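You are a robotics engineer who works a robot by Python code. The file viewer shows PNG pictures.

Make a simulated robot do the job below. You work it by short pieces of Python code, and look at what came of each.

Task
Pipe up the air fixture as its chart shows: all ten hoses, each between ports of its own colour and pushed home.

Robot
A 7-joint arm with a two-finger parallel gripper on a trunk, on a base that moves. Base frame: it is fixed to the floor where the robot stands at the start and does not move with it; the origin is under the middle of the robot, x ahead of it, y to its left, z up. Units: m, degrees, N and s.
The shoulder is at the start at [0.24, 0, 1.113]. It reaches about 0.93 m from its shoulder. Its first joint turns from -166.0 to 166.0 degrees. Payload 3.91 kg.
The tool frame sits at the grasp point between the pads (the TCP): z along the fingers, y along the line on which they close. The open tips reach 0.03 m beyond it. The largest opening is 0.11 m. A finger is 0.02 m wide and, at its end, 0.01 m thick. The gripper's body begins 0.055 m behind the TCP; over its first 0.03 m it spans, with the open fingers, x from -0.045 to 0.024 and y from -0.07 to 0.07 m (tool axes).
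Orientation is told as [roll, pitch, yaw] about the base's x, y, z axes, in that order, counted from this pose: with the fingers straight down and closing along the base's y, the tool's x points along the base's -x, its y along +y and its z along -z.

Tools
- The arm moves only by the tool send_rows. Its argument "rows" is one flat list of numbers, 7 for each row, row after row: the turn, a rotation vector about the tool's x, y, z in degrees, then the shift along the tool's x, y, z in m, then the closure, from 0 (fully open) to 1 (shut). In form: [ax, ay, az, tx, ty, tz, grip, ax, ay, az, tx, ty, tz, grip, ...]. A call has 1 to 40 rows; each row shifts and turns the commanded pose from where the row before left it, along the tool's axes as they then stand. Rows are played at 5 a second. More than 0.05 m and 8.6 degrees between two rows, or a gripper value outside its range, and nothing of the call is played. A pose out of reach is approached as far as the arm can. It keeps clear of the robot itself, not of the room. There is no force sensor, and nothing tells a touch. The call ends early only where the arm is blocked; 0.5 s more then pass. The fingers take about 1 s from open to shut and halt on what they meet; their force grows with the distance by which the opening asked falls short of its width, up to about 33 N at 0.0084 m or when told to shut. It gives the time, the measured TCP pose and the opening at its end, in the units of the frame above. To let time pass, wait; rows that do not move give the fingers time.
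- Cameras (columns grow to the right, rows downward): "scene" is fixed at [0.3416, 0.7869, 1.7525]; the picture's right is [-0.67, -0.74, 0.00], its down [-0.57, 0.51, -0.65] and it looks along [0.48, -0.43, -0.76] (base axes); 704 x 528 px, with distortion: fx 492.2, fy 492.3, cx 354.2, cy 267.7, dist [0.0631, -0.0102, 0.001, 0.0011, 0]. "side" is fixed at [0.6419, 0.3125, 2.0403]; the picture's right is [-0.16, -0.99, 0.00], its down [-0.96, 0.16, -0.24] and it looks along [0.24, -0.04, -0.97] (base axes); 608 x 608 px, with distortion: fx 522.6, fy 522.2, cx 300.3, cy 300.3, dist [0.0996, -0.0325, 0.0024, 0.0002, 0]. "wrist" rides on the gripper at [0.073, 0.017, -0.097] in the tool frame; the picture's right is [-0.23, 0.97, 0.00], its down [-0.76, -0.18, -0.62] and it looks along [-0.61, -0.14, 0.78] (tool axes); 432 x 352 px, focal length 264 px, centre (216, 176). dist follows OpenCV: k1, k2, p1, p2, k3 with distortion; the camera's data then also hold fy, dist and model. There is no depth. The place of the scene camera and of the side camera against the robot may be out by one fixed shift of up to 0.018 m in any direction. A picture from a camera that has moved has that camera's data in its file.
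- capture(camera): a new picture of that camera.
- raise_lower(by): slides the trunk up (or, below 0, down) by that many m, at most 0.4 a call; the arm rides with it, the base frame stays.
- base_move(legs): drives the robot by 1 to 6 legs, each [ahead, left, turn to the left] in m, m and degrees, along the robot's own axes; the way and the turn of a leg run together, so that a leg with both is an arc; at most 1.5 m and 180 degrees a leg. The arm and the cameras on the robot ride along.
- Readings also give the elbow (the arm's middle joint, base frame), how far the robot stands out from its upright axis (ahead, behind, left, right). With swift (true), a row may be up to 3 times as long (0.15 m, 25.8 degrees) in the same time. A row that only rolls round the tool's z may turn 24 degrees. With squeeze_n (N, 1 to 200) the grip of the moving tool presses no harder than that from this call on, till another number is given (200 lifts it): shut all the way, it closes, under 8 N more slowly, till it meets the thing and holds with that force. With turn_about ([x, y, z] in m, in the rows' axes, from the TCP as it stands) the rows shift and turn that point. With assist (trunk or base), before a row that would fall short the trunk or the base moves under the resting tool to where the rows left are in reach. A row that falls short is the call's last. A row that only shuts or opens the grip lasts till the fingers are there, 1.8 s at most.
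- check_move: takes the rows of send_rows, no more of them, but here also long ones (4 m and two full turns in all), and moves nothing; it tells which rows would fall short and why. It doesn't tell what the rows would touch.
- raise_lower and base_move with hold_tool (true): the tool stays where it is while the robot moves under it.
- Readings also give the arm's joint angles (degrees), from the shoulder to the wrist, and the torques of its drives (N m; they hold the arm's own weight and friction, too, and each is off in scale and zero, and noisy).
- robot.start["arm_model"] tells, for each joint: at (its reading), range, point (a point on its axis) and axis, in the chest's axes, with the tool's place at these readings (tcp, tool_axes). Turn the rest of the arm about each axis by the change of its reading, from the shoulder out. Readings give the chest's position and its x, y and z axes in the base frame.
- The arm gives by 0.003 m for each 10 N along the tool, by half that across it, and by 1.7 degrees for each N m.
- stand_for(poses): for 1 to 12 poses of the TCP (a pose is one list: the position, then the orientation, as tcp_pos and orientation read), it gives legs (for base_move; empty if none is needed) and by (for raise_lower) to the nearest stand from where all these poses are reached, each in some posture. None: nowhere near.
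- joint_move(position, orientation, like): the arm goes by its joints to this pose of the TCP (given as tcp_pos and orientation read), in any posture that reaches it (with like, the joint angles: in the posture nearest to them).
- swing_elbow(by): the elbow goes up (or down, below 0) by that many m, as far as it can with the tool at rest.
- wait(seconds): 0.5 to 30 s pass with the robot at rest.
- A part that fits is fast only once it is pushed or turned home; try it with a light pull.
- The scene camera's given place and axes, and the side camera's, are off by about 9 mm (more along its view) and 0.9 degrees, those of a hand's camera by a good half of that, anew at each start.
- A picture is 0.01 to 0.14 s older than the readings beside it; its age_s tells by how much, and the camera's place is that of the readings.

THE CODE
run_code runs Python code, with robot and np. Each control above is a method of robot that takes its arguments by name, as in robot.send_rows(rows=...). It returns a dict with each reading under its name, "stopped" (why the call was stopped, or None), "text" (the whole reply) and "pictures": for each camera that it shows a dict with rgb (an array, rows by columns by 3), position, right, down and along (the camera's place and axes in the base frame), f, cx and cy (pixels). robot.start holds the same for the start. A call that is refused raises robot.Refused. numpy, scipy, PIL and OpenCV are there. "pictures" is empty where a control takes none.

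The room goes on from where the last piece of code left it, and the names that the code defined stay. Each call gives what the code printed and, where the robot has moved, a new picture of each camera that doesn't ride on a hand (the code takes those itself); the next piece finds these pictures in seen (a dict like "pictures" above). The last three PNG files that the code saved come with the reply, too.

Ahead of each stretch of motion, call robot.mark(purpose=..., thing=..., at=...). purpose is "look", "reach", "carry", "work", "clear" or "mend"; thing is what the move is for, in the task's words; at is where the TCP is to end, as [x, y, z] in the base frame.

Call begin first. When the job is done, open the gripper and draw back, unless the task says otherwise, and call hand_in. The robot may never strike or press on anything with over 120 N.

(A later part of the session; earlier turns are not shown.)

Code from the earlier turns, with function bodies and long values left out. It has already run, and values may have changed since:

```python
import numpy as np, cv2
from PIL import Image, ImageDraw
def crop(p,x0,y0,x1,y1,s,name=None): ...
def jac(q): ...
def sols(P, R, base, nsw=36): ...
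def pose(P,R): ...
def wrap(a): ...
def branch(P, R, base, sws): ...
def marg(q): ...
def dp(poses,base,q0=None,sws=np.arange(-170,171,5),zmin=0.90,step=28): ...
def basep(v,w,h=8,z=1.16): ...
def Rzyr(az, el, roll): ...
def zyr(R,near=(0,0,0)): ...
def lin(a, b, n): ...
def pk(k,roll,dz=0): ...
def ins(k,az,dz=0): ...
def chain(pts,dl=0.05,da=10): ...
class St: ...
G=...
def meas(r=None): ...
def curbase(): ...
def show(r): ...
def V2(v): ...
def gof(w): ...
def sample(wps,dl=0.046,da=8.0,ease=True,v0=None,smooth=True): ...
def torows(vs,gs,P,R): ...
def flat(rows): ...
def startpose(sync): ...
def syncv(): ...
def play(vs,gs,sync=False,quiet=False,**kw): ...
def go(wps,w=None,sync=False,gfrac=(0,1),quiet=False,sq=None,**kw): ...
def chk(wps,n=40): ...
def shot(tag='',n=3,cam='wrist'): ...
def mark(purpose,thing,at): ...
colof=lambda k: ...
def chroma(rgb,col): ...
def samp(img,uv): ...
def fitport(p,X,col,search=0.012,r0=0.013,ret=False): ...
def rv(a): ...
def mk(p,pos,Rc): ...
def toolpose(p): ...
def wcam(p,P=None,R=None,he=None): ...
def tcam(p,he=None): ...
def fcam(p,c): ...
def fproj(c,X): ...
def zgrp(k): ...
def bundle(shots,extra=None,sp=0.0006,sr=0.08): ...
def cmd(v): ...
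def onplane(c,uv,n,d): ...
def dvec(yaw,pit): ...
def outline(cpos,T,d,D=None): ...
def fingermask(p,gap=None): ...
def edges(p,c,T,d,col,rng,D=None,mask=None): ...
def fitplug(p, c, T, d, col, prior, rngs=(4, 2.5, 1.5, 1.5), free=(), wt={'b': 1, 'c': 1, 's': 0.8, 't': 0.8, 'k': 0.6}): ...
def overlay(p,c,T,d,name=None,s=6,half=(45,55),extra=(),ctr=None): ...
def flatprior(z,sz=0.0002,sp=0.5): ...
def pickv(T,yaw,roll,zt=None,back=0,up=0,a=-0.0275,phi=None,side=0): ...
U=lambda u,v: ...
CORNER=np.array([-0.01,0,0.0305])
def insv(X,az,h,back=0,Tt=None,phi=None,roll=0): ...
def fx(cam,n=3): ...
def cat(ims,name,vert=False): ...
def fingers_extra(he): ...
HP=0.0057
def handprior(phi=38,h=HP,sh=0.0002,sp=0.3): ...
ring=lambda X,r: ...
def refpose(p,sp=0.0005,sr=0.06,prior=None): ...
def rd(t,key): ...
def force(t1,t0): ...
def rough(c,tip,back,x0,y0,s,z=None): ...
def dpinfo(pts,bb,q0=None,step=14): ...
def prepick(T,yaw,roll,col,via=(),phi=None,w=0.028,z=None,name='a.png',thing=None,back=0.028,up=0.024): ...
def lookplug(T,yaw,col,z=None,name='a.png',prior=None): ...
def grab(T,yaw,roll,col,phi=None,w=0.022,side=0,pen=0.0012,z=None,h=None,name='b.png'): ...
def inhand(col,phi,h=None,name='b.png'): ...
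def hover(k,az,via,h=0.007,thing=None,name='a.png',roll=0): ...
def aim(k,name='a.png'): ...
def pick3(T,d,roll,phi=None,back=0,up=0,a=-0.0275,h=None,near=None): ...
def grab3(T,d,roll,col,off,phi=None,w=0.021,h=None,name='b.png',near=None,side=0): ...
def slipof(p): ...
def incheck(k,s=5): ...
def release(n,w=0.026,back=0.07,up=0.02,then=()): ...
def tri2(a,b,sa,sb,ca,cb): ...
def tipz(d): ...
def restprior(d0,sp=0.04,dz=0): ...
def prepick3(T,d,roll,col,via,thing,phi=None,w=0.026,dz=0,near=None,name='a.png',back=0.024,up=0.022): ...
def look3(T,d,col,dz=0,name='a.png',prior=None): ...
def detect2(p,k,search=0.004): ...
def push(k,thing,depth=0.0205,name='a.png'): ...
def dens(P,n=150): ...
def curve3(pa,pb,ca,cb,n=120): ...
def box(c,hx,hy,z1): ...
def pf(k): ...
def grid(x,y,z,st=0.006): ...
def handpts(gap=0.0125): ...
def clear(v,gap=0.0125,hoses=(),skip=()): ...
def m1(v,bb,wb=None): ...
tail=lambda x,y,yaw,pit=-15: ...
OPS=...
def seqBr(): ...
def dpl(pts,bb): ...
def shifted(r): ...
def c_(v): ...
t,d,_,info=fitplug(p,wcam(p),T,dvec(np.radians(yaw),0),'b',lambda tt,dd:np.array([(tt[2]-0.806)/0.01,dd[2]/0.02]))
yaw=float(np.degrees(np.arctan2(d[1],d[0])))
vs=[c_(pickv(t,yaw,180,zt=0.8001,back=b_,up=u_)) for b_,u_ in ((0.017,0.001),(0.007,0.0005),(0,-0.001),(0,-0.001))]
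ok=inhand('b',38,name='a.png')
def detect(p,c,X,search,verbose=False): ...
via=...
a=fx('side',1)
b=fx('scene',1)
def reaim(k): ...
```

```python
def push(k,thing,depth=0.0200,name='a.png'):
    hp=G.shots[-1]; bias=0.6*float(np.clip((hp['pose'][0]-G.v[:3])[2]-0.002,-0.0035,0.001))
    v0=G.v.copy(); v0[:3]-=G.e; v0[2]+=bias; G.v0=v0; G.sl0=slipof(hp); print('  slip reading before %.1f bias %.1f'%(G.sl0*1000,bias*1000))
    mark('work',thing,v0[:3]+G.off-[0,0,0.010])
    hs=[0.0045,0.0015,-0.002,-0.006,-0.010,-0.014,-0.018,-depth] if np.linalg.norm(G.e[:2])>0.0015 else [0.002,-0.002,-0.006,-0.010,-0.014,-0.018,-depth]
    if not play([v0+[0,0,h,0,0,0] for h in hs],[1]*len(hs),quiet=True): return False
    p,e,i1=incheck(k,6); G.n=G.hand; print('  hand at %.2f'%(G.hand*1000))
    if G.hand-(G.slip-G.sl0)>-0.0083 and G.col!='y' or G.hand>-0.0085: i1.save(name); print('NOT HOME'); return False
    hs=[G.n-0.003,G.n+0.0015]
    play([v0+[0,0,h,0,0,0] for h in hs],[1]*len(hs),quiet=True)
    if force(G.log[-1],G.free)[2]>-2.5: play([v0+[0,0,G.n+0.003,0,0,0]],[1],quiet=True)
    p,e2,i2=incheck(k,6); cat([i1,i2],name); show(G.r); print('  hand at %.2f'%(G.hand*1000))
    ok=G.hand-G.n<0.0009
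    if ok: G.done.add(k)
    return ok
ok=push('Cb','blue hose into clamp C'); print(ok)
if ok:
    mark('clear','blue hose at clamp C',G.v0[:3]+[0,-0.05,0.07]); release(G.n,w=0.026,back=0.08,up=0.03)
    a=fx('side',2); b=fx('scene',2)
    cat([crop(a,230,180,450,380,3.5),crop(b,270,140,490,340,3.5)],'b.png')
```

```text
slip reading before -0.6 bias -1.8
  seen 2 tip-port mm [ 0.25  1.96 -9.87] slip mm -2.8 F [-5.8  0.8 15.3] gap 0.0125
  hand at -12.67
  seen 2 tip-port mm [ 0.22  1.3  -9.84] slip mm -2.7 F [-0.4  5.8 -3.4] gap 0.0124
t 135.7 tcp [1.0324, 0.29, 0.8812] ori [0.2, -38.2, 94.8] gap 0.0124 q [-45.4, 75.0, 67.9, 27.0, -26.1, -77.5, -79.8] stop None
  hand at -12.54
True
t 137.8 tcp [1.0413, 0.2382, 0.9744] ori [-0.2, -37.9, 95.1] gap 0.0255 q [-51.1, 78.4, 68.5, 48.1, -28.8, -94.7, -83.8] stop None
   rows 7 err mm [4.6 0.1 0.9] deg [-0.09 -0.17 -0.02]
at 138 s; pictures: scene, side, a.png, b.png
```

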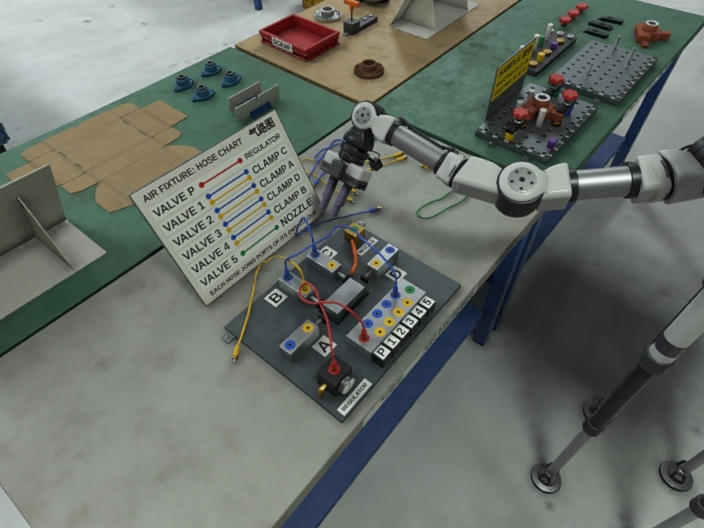

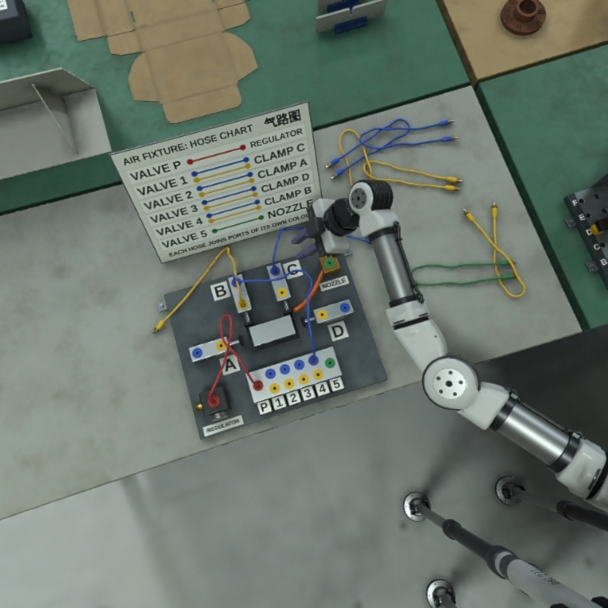

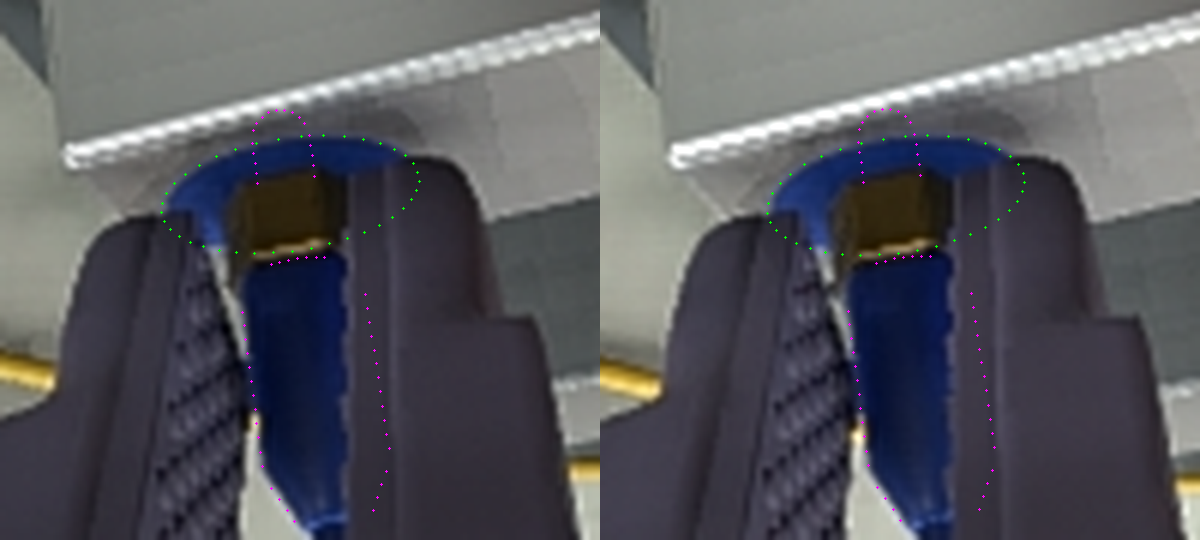

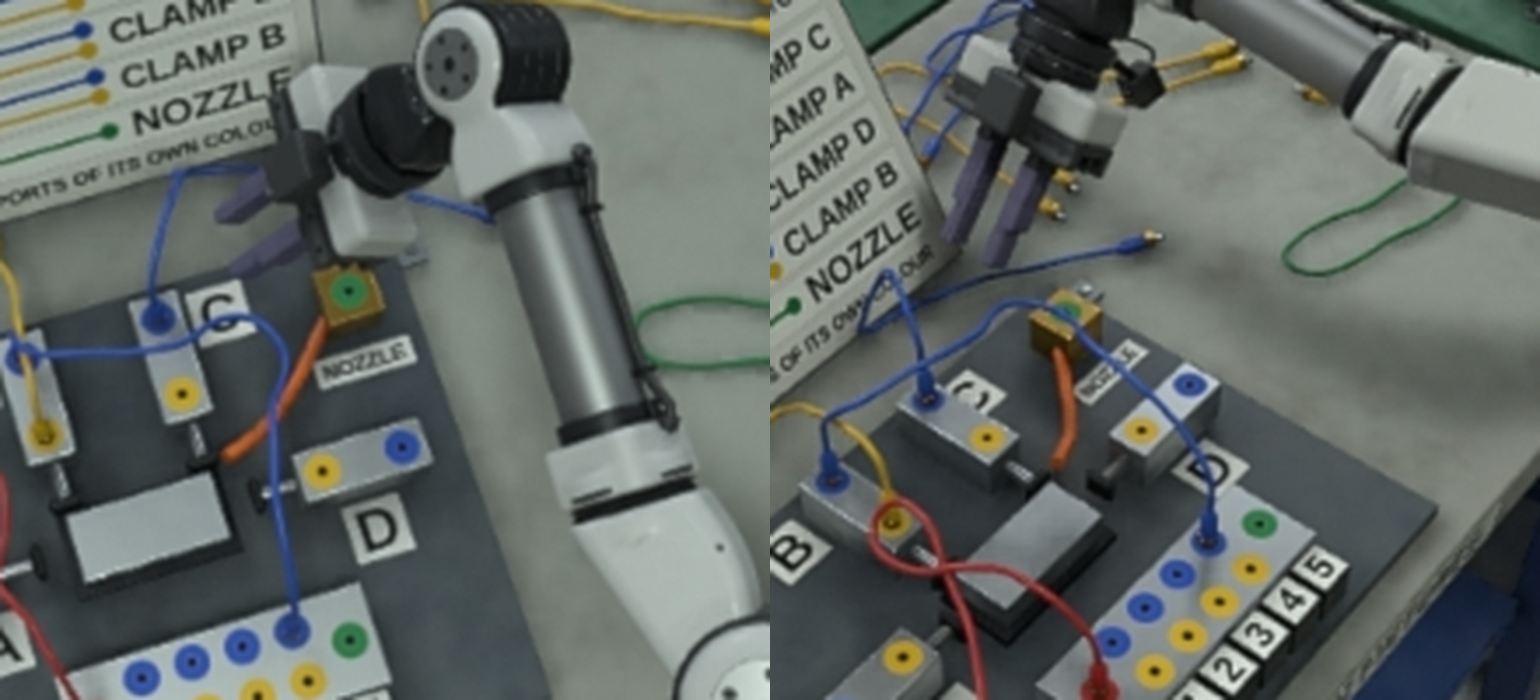

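```python
def alt(v,sa=-1,sr=-1): v=np.array(v,float); v[3]+=180*sa; v[4]=180-v[4]; v[5]+=180*sr; return v
crop(b,362,198,397,223,20,'a.png')
Tt_,yw=rough(b,(1164-770,236),(1118-770,248),270,140,3.5); print(Tt_,yw)
b0=curbase(); q0=np.array(G.r['joint angles']); G.Tt=np.array([0.0115,0,0.0485])
for dx,dy in [(0.06,0.03),(0.09,0),(0.09,0.04),(0.12,0)]:
    bb=(b0[0]+dx,b0[1]+dy,b0[2],b0[3]); st=alt(G.v+[dx,dy,0,0,0,0])
    pts=[st,[1.09,0.17,1.0,-90,80,-180],pickv(Tt_,yw,-180,back=0.05,up=0.07),pickv(Tt_,yw,-180),pickv(Tt_,yw,-180,up=0.08),[1.02,0.17,1.04,-55,50,-130],[0.91,0.33,1.04,-5,52,-50],insv(G.X['1b'],20,0.08),insv(G.X['1b'],20,-0.02)]
    print(dx,dy,dpinfo(pts,bb,q0))
print(clear(pickv(Tt_,yw,-180),0.02),clear(insv(G.X['1b'],20,-0.01),0.025),clear(insv(G.X['1b'],8,-0.01),0.025))
```

```text
[1.0708 0.0317 0.8058] -112.35367255581039
0.06 0.03 fail at 8/38 [1.0968 0.15   0.9588]
0.09 0 fail at 8/38 [1.0968 0.15   0.9588]
0.09 0.04 fail at 9/38 [1.1002 0.1399 0.9382]
0.12 0 fail at 9/38 [1.1002 0.1399 0.9382]
{'fing': '0 bench', 'body': '-2 box3', 'cam': '86 box3', 'wrist': '43 chart'} {'fing': '4 P', 'body': '45 P', 'cam': '72 box1', 'wrist': '105 box1'} {'fing': '-0 P', 'body': '40 P', 'cam': '74 box1', 'wrist': '107 box1'}
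at 138 s; pictures: a.png
```

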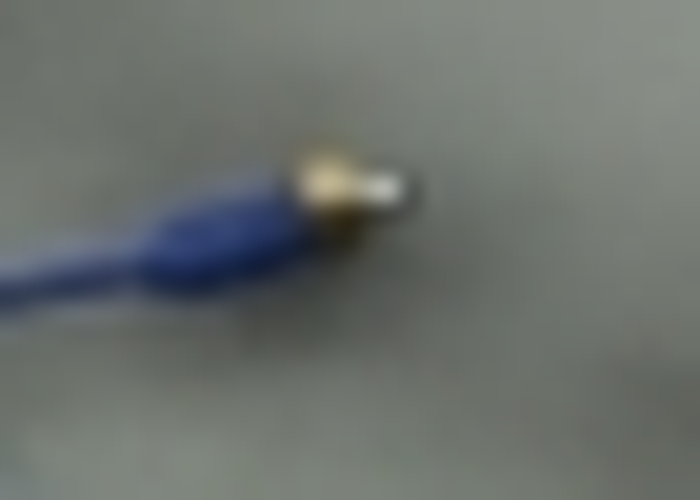

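```python
G.phi=43; G.Tt=CORNER+HP*np.array([np.cos(np.radians(43)),0,-np.sin(np.radians(43))])+0.0275*np.array([np.sin(np.radians(43)),0,np.cos(np.radians(43))])
def seqT(): return [[1.09,0.16,1.01,-100,85,-180],pickv(Tt_,yw,-180,back=0.05,up=0.07,phi=43),pickv(Tt_,yw,-180,phi=43),pickv(Tt_,yw,-180,up=0.08,phi=43),[1.02,0.17,1.04,-55,50,-130],[0.91,0.33,1.04,-5,50,-50],insv(G.X['1b'],20,0.08),insv(G.X['1b'],20,-0.02)]
for dx,dy in [(0.07,0.15),(0.07,0.2),(0.05,0.22),(0.09,0.17)]:
    bb=(b0[0]+dx,b0[1]+dy,b0[2],b0[3]); print(dx,dy,dpl([alt(G.v)]+seqT(),bb),[round(m1(OPS[k],bb)) for k in ('Yr1','Cy70','G','N','Db','3y','5')])
print(clear(pickv(Tt_,yw,-180,phi=43),0.02),clear(insv(G.X['1b'],25,-0.01),0.022))
```

```text
0.07 0.15 fail [26, 34, 35, 38, 23, 27, 3]
0.07 0.2 m 16 at 35/38 [-135, 101, 102, 134, 112, 34, 149] [27, 29, 35, 33, 18, 15, -10]
0.05 0.22 m 13 at 35/38 [-130, 106, 104, 136, 119, 32, 136] [28, 28, 36, 33, 23, 11, -10]
0.09 0.17 m 15 at 10/38 [-44, 87, 112, 39, -146, -99, -58] [26, 31, 33, 36, 15, 23, -6]
{'fing': '0 bench', 'body': '2 box3', 'cam': '94 box3', 'wrist': '54 box3'} {'fing': '4 box0', 'body': '46 P', 'cam': '62 box1', 'wrist': '95 box1'}
at 138 s; pictures: none, as the robot has not moved
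```

```python
mark('reach','blue hose, free end',pickv(Tt_,yw,-180,phi=43))
shifted(robot.base_move(legs=[[0.08,0.18,0]],hold_tool=True))
G.v=alt(G.v); print(G.v)
print(chk(seqT())[0]); print(chk(seqT()[:3])[0])
a=fx('side',2); b=fx('scene',2); crop(a,335,215,405,265,12,'a.png')
```

```text
t 142.4 tcp [1.0408, 0.2382, 0.9745] ori [-0.1, -37.9, 95.1] gap 0.0255 q [-62.9, 80.3, 84.8, 93.9, -46.6, -115.4, -115.4] stop None
[0.288, -0.0396, 0.5] [0.4325, -0.0419, 1.1622] [-0.678, 0.004]
[   1.0388    0.2392    0.9725  -85.0628  127.9001 -180.1285]
would fall short: row 33 (row 33: the arm would meet the robot's body; short by 0.043 m and 7.0 degrees; another posture of the arm reaches the last pose; with assist the robot looks for a place from which the rows are in reach)
every row is in reach
at 142 s; pictures: scene, side, a.png
```

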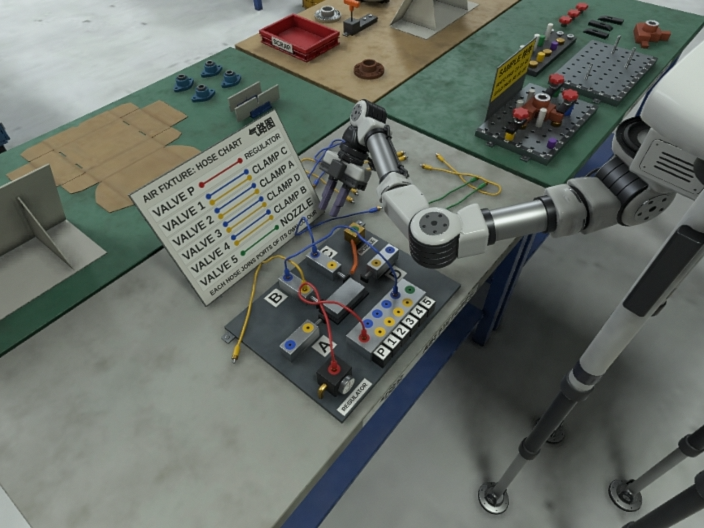

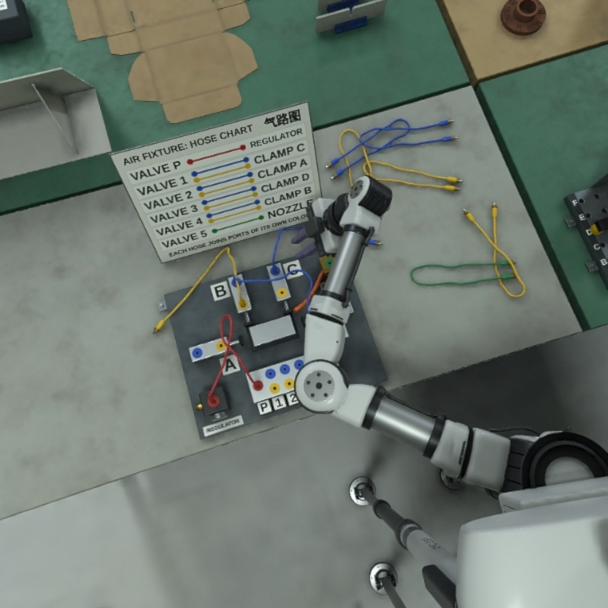

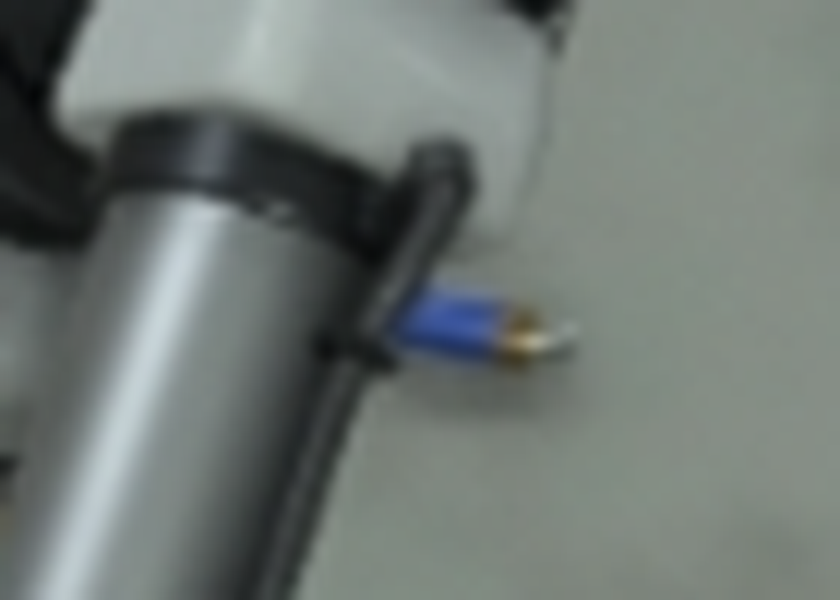

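```python
print(rough(a,(580,338),(385,320),335,215,12))
for az in (30,40,50):
    for v2 in ([0.91,0.33,1.04,5,50,-50],[0.93,0.33,1.02,25,50,-40]):
        s=seqT()[:5]+[v2,insv(G.X['1b'],az,0.07),insv(G.X['1b'],az,-0.022)]
        print(az,v2[3],chk(s)[0][:150])
    print(clear(insv(G.X['1b'],az,-0.01),0.024))
```

```text
(array([1.0725, 0.0309, 0.8058]), -105.41455100738023)
30 5 would fall short: row 32 (row 32: the arm would meet the robot's body; short by 0.037 m and 7.0 degrees; another posture of the arm reaches the last p
30 25 would fall short: row 33 (row 33: the arm would meet the robot's body; short by 0.017 m and 3.0 degrees; another posture of the arm reaches the last p
{'fing': '4 box0', 'body': '45 4b', 'cam': '59 box1', 'wrist': '93 box1'}
40 5 would fall short: row 32 (row 32: the arm would meet the robot's body; short by 0.038 m and 7.0 degrees; another posture of the arm reaches the last p
40 25 would fall short: row 33 (row 33: the arm would meet the robot's body; short by 0.046 m and 7.0 degrees; another posture of the arm reaches the last p
{'fing': '4 box0', 'body': '32 4b', 'cam': '51 box1', 'wrist': '89 box1'}
50 5 would fall short: row 32 (row 32: the arm would meet the robot's body; short by 0.029 m and 6.0 degrees; another posture of the arm reaches the last p
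50 25 would fall short: row 32 (row 32: the arm would meet the robot's body; short by 0.034 m and 5.0 degrees; another posture of the arm reaches the last p
{'fing': '4 box0', 'body': '23 4b', 'cam': '38 box1', 'wrist': '85 4b'}
at 142 s; pictures: scene, side
```

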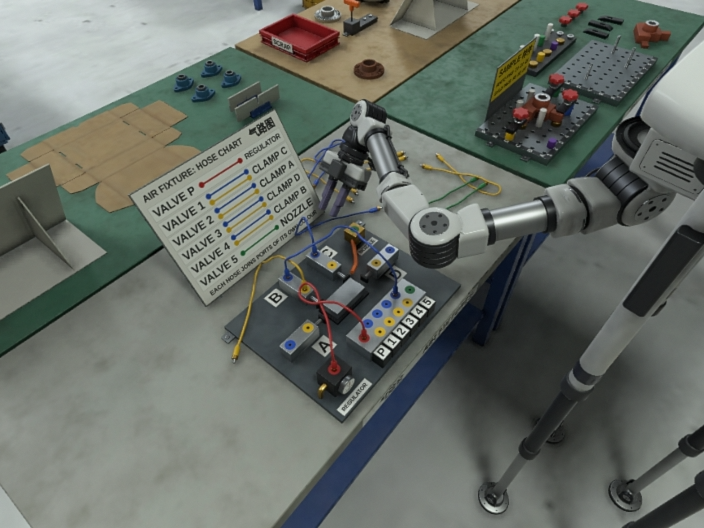

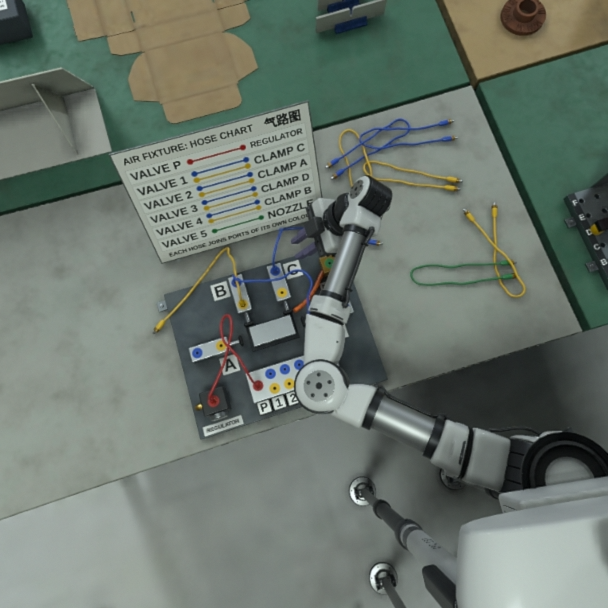

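```python
T,d=tri2(a,b,[(580,338),(500,330)],[(420,190),(310,215)],(335,215,12),(362,198,20))
T,d=tri2(a,b,[(580,338),(372,312)],[(420,190),(140,275)],(335,215,12),(362,198,20))
G.off=np.array([0.002,-0.001,0.0015])
yw=-108; Tt_=np.array([1.0722,0.031,0.8058])
T,yaw=prepick(Tt_,yw,-180,'b',[[1.08,0.17,1.0,-98,85,-180]],phi=43,w=0.024,up=0.028)
```

```text
tip [1.0723 0.0298 0.8037] len 17.8 yaw -103.6 pitch -9.5 [ 0.3  0.3 -0.4 -0.1  0.1  0.1 -0.1 -0. ]
tip [1.0723 0.0298 0.8037] len 44.1 yaw -107.1 pitch -1.9 [ 0.3  0.3 -0.4 -0.1  0.2  0.2 -0.2 -0.1]
t 146.2 tcp [1.0938, 0.0986, 0.8558] ori [0.2, 47.2, 72.2] gap 0.0246 q [-46.4, 67.2, 70.6, 45.0, -104.7, -104.2, -71.7] stop None
   rows 14 err mm [ 1.7 -0.9  1.1] deg [-0.15  0.19  0.05]
plug [1.0685 0.0318 0.8058] yaw -109.9 {'b': (17, -0.09), 'c': (5, -0.02), 's': (8, -0.15), 't': (7, 0.1), 'k': (6, -0.1)} | free fit z 0.8073 pitch -1.4 | pose-cmd [ 2.  -0.6  1.8]
at 146 s; pictures: scene, side, a.png
```

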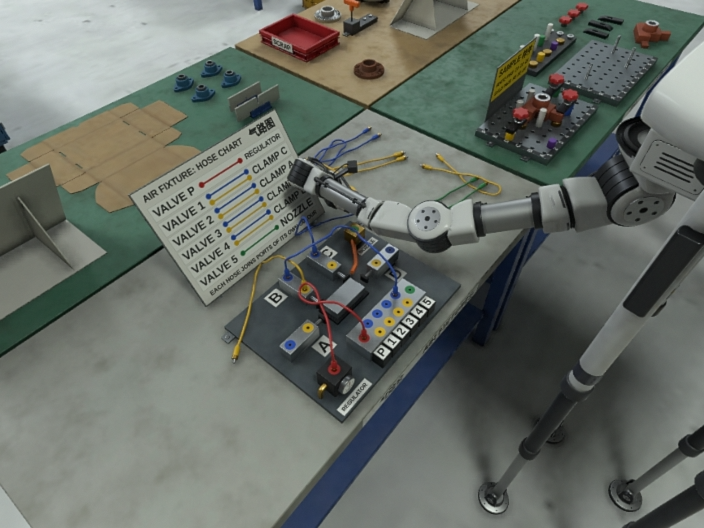

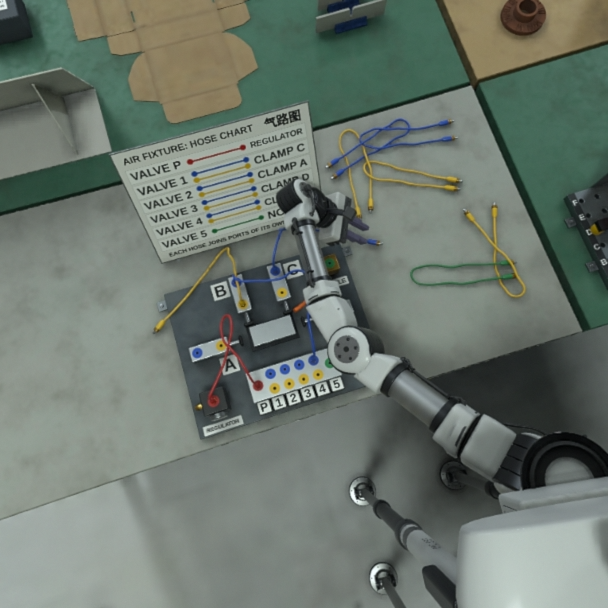

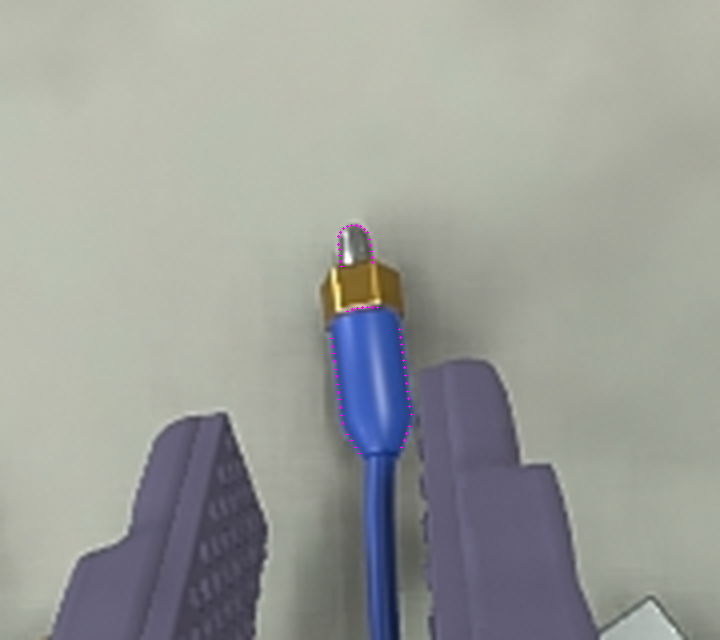

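```python
print(clear(pickv(T,yaw-1,-180,phi=43),0.02))
ok=grab(T,yaw-1,-180,'b',phi=43,name=None)
if ok:
    mark('carry','blue hose to valve 1',insv(G.X['1b'],22,-0.01))
    s=[G.v+[0,0,0.07,0,0,0],[1.05,0.17,1.04,-60,48,-135],[0.98,0.37,1.05,5,47,-35]]
    print(chk(s)[0]); go(s)
    shifted(robot.base_move(legs=[[-0.12,-0.02,0]]))
    via=[cmd(insv(G.X['1b'],22,0.08,back=-0.015))]
    print(chk(via+[insv(G.X['1b'],22,-0.022)])[0])
    a=fx('side',1); b=fx('scene',1)
    cat([crop(a,150,220,370,420,3.5),crop(b,230,150,450,350,3.5)],'b.png')
```

```text
{'fing': '0 bench', 'body': '1 box3', 'cam': '94 box3', 'wrist': '50 box3'}
t 148.3 tcp [1.0838, 0.073, 0.8273] ori [0.0, 47.1, 68.9] gap 0.0124 q [-46.3, 63.9, 71.6, 48.3, -102.9, -102.9, -71.0] stop None
   rows 7 err mm [2.  0.5 1.9] deg [-0.09  0.04 -0.22]
in hand [13.5176 -0.3212 47.3911] a 28.4 dy -0.014 {'b': (0, None), 'c': (4, 0.05), 's': (6, -0.03), 't': (8, 0.07), 'k': (7, 0.05)} gap 0.0124 pose-cmd [2.5 0.3 2.5] corner z 0.7998
every row is in reach
t 152.1 tcp [0.9813, 0.3676, 1.0541] ori [-28.2, -34.2, 48.9] gap 0.0124 q [-96.5, 67.8, 64.4, 102.7, -70.5, -75.1, -36.2] stop None
   rows 17 err mm [ 1.3 -2.4  4.1] deg [ 0.15 -0.19  0.11]
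t 153.7 tcp [0.8636, 0.3479, 1.0529] ori [-28.3, -34.0, 49.1] gap 0.0124 q [-96.4, 67.8, 64.4, 102.6, -70.4, -75.2, -36.3] stop None
[0.1734, -0.0637, 0.1] [0.3119, -0.0611, 1.164] [-0.679, 0.004]
every row is in reach
at 154 s; pictures: scene, side, b.png
```

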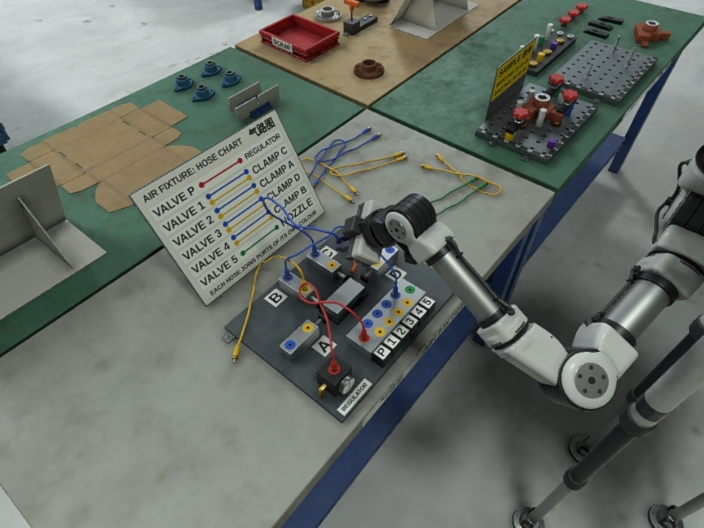

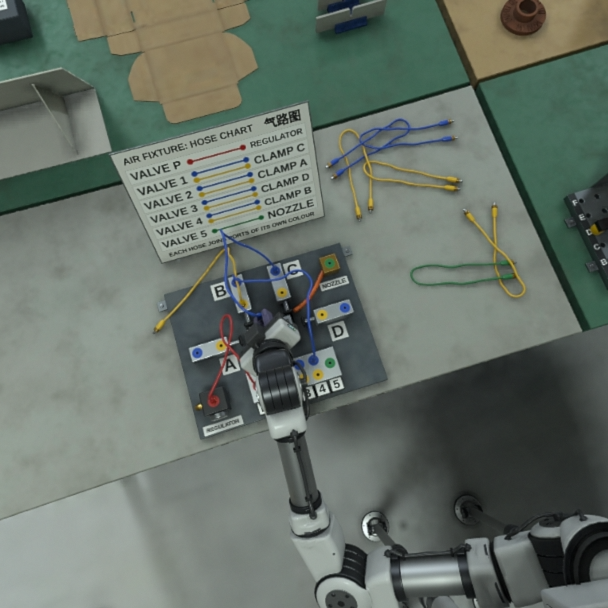

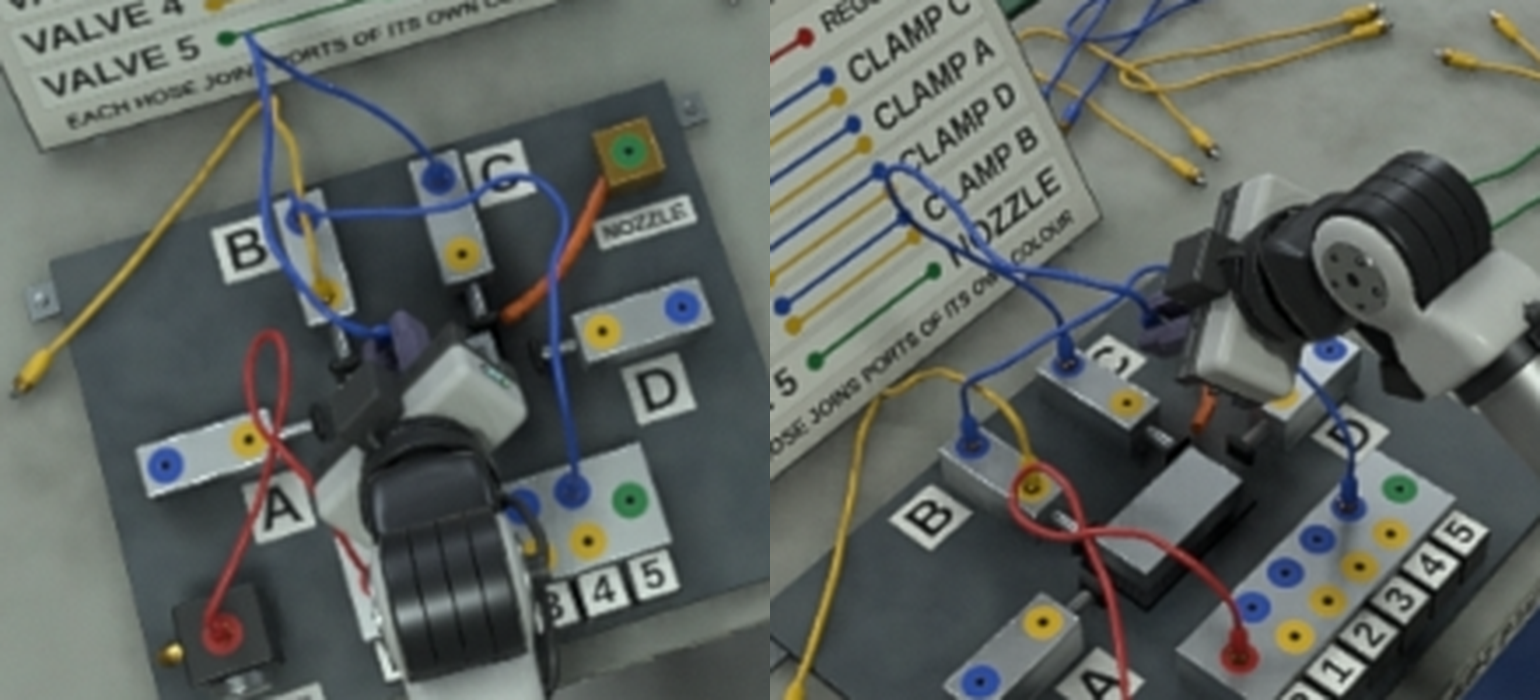

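```python
G.off=np.array([0.002,-0.0005,0.001])
p=hover('1b',22,[cmd(insv(G.X['1b'],22,0.08,back=-0.015))],h=0.009)
```

```text
t 155.9 tcp [0.7709, 0.3473, 0.9059] ori [-0.3, -42.9, 22.4] gap 0.0124 q [-118.2, 58.0, 87.3, 116.7, -50.2, -64.5, -16.8] stop None
   rows 7 err mm [ 1.7 -3.   1.5] deg [-0.24  0.01  0.2 ]
seen {'1b': (72, np.float64(11.85)), '2b': (72, np.float64(11.84)), '3b': (72, np.float64(11.81)), '1y': (72, np.float64(11.8)), '2y': (72, np.float64(11.87)), '3y': (57, np.float64(11.86))} pose corr [0.1 0.4 0.3] pose-cmd [ 3.3 -2.9  2.1]
tip-port mm [ 1.16 -2.49 10.09] slip [-0.    0.26 -0.27] {'b': (0, None), 'c': (3, 0.01), 's': (3, 0.1), 't': (6, -0.22), 'k': (5, 0.39)}
at 156 s; pictures: scene, side, a.png
```

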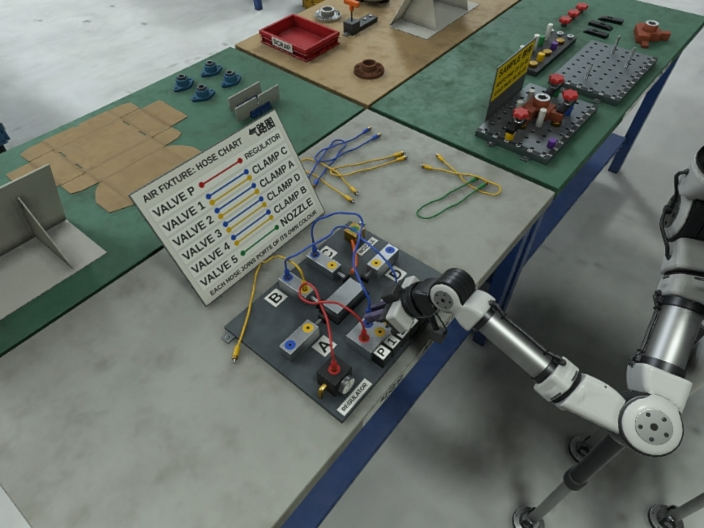

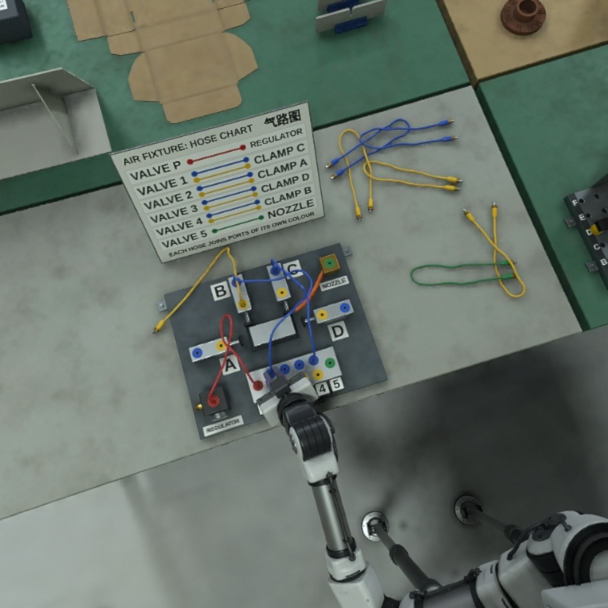

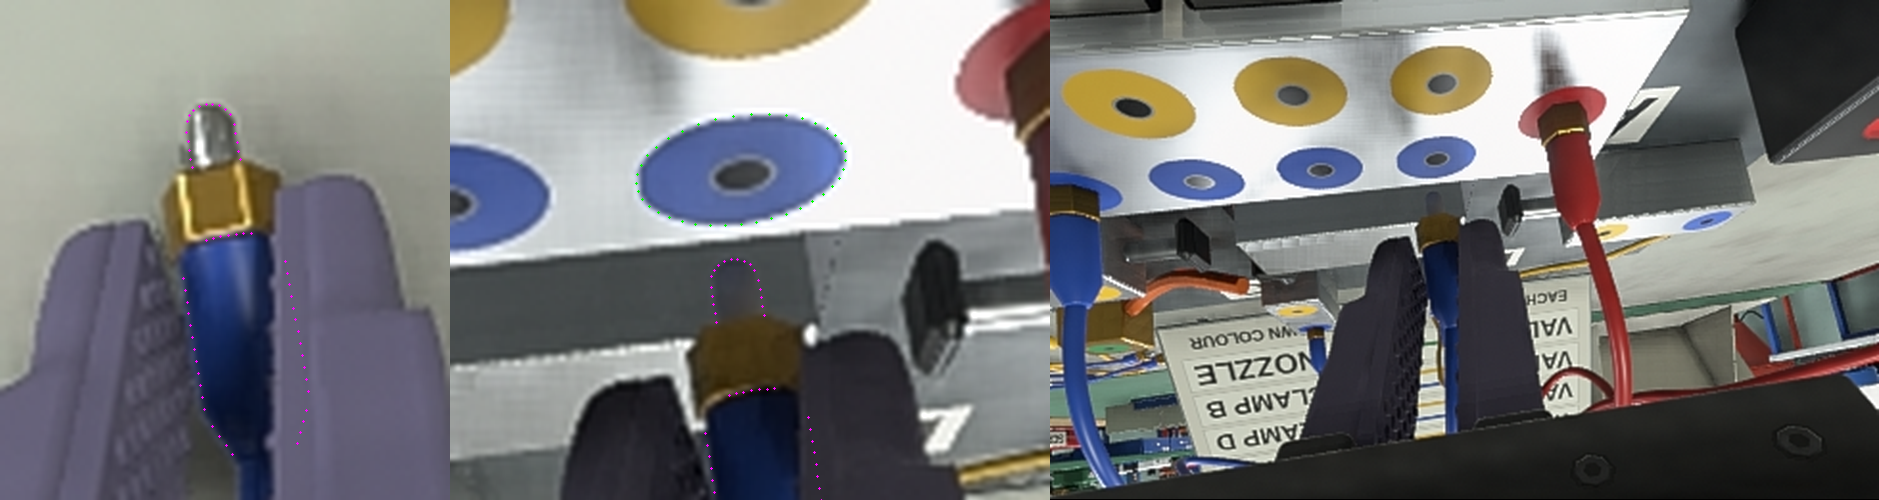

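```python
ok=push('1b','blue hose into valve 1'); print(ok)
if ok:
    mark('clear','blue hose at valve 1',G.v0[:3]+[-0.05,-0.02,0.07]); release(G.n,w=0.022,back=0.07,up=0.03)
    a=fx('side',3); b=fx('scene',3)
    cat([crop(a,200,240,370,400,5),crop(b,260,190,430,350,5)],'b.png')
```

```text
slip reading before -0.4 bias 0.1
!! time_s: 156.6
tcp_pos: [0.7706, 0.35, 0.9032]
orientation: [-0.3, -43.0, 22.5]
finger_gap: 0.0124
joint angles: [-118.3, 57.8, 87.5, 116.2, -50.1, -64.1, -16.3]
joint torques: [-0.39, 14.43, -8.52, 5.72, 0.33, 0.77, 0.01]
elbow: [0.2978, 0.2237, 0.9705]
out of reach, approached as far as the arm can: row 3 (row 3: the arm would meet the robot's body; short by 0.004 m and 0.0 degrees)
joints allow a turn about the tool's z of: [0.0, 0.0]
trunk travel left (down, up): [-0.679, 0.004]
robot x, y, heading: [0.1728, -0.061, 0.4]
stands out: [0.632, 0.34, 0.454, 0.34]
chest position: [0.312, -0.062, 1.1636]
chest axes: [[1.0, 0.005, 0.0], [-0.005, 1.0, 0.0], [0.0, 0.0, 1.0]]
False
at 157 s; pictures: scene, side
```

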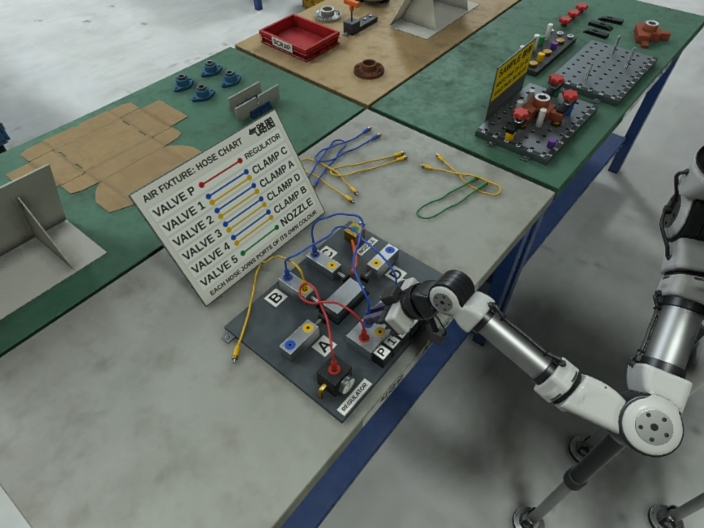

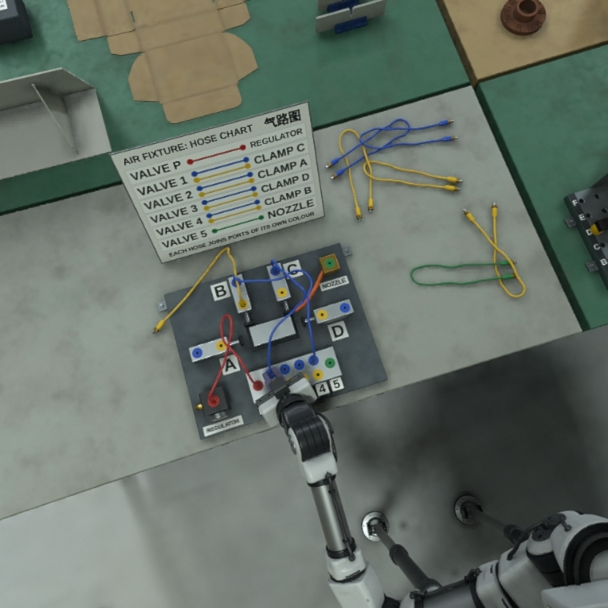

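```python
mark('mend','blue hose to valve 1',G.v)
r=robot.swing_elbow(by=0.22); G.r=r; G.log.append(r['text']); show(r); print(r['elbow'])
G.off=np.array([0.002,-0.0005,0.0015]); syncv(); G.v[:3]-=G.off
print(chk([G.v+[0,0,-0.03,0,0,0]])[0])
p=aim('1b')
```

```text
t 157.1 tcp [0.7706, 0.3499, 0.9033] ori [-0.3, -43.0, 22.5] gap 0.0124 q [-118.3, 57.8, 87.5, 116.3, -50.1, -64.1, -16.3] stop None
[0.2978, 0.2237, 0.9705]
would fall short: row 1 (row 1: the arm would meet the robot's body; short by 0.03 m and 0.0 degrees; another posture of the arm reaches the last pose; with assist the robot looks for a place from which the rows are in reach)
seen {'1b': (70, np.float64(11.97)), '2b': (72, np.float64(11.89)), '3b': (72, np.float64(11.9)), '1y': (72, np.float64(11.93)), '2y': (71, np.float64(11.98)), '3y': (55, np.float64(11.98))} pose corr [ 0.6 -0.2 -0.4] pose-cmd [ 3.  -0.8  1.8]
tip-port mm [ 0.29 -0.3   7.13] slip [-0.09  0.27 -0.28] {'b': (0, None), 'c': (2, -0.09), 's': (4, 0.0), 't': (6, -0.07), 'k': (7, 0.28)}
at 157 s; pictures: scene, side, a.png
```

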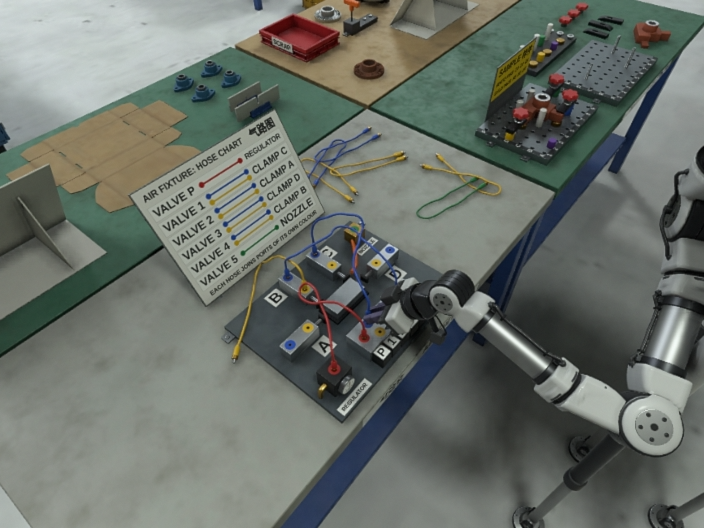

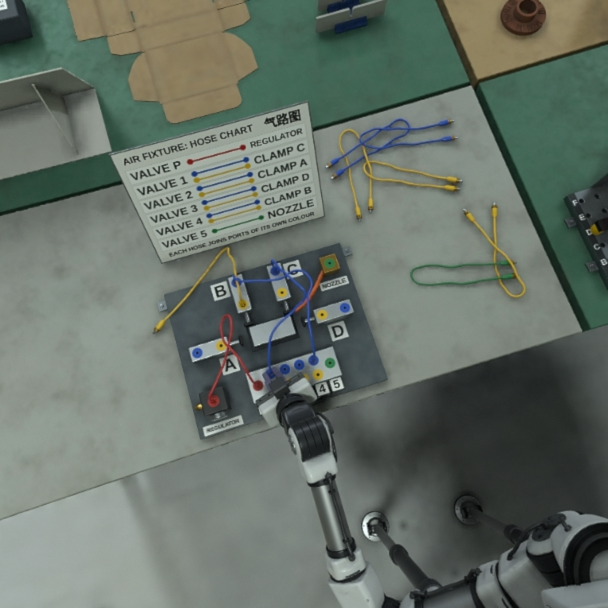

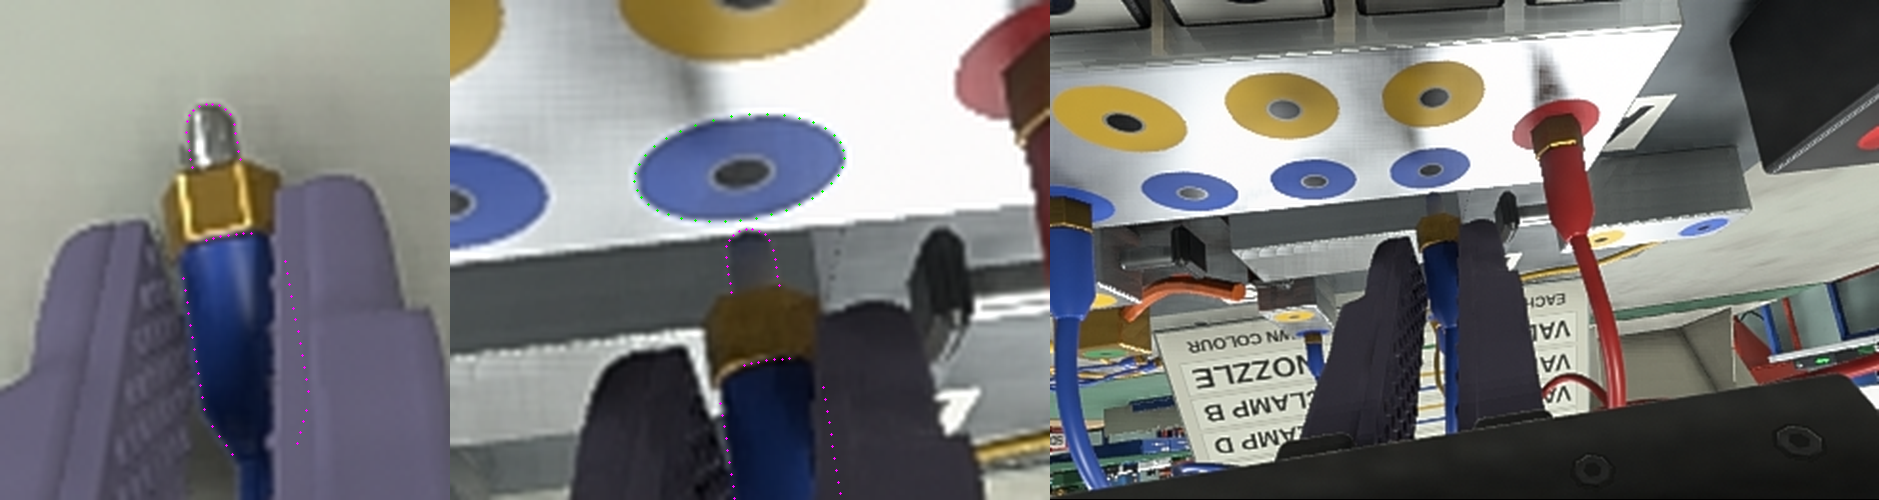

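```python
r=robot.base_move(legs=[[-0.07,0,0]],hold_tool=True); G.log.append(r['text']); shifted(r); print(r['elbow'])
print(chk([G.v+[0,0,-0.03,0,0,0],G.v+[-0.05,-0.02,0.07,0,0,0]])[0])
p=aim('1b',name='a.png'); Image.open('a.png').crop((450,0,1050,500)).save('a.png')
```

```text
t 159.3 tcp [0.7714, 0.3497, 0.9018] ori [0.0, -43.2, 22.2] gap 0.0124 q [-105.9, 58.8, 84.1, 108.2, -47.0, -63.3, -20.6] stop None
[0.1009, -0.0662, 0.4] [0.2441, -0.0619, 1.1636] [-0.678, 0.004]
[0.2921, 0.2482, 0.9808]
every row is in reach
seen {'1b': (72, np.float64(11.76)), '2b': (72, np.float64(11.73)), '3b': (72, np.float64(11.72)), '1y': (72, np.float64(11.74)), '2y': (69, np.float64(11.8)), '3y': (53, np.float64(11.81))} pose corr [ 0.2 -0.4  0.6] pose-cmd [ 3.2 -0.9  3.1]
tip-port mm [ 1.4  -0.36  6.97] slip [-0.07  0.27 -0.24] {'b': (0, None), 'c': (2, 0.0), 's': (3, 0.01), 't': (6, -0.04), 'k': (6, 0.28)}
at 159 s; pictures: scene, side, a.png
```

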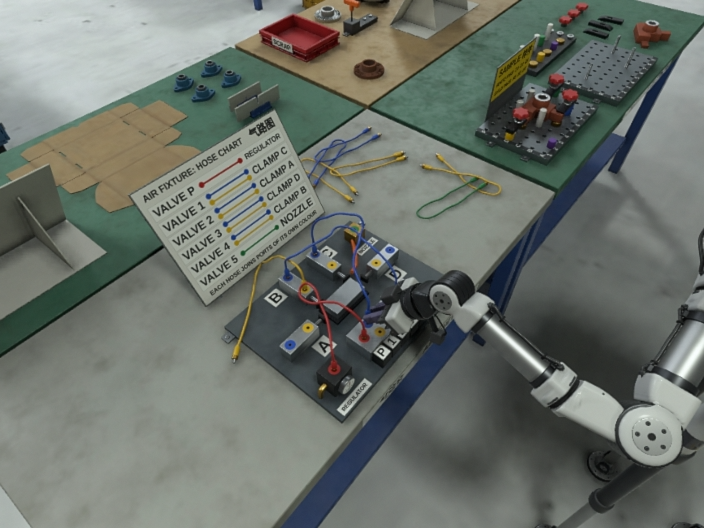

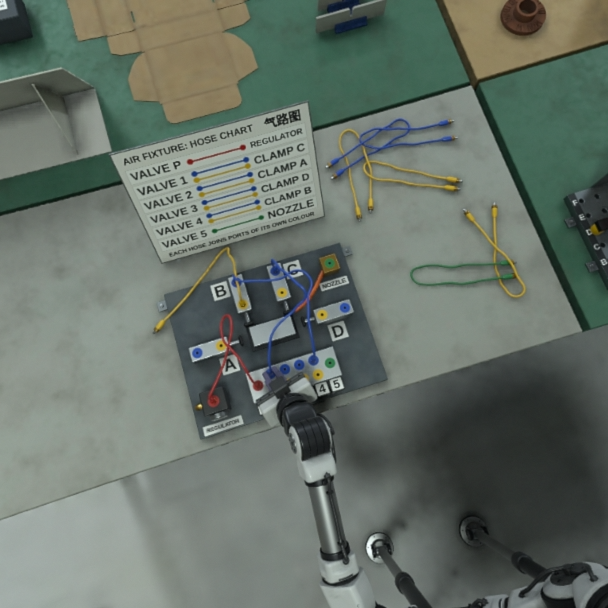

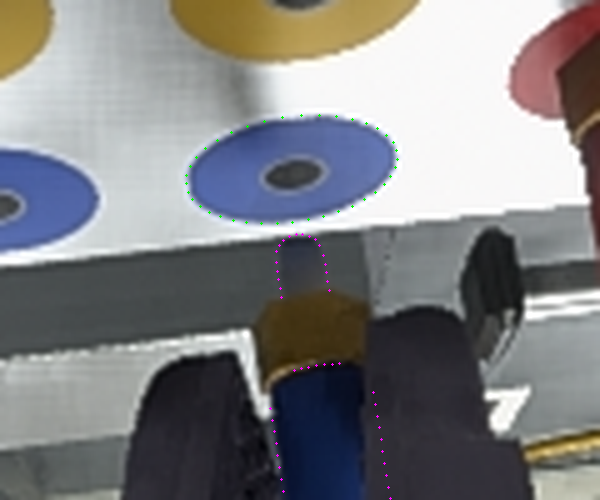

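```python
ok=push('1b','blue hose into valve 1'); print(ok)
if ok:
    mark('clear','blue hose at valve 1',G.v0[:3]+[-0.05,-0.02,0.07]); release(G.n,w=0.022,back=0.07,up=0.03)
    a=fx('side',3); b=fx('scene',3)
    cat([crop(a,200,240,370,400,5),crop(b,260,190,430,350,5)],'b.png')
```

```text
slip reading before -0.3 bias 0.6
  seen 6 tip-port mm [ 0.57  0.16 -9.5 ] slip mm -0.4 F [-1.3 -2.2 20.9] gap 0.0124
  hand at -9.90
  seen 6 tip-port mm [ 0.5   0.08 -9.61] slip mm -0.4 F [ 2.3  1.6 -4.6] gap 0.0124
t 161.5 tcp [0.7711, 0.3496, 0.8839] ori [0.0, -43.2, 22.1] gap 0.0124 q [-106.4, 57.1, 85.2, 107.4, -45.6, -62.1, -19.6] stop None
  hand at -10.01
True
t 163.6 tcp [0.7257, 0.3344, 0.9679] ori [0.1, -43.1, 22.2] gap 0.0214 q [-111.7, 62.6, 80.3, 118.7, -53.0, -70.6, -22.5] stop None
   rows 6 err mm [2.1 1.9 2.8] deg [0.03 0.12 0.07]
at 164 s; pictures: scene, side, a.png, b.png
```

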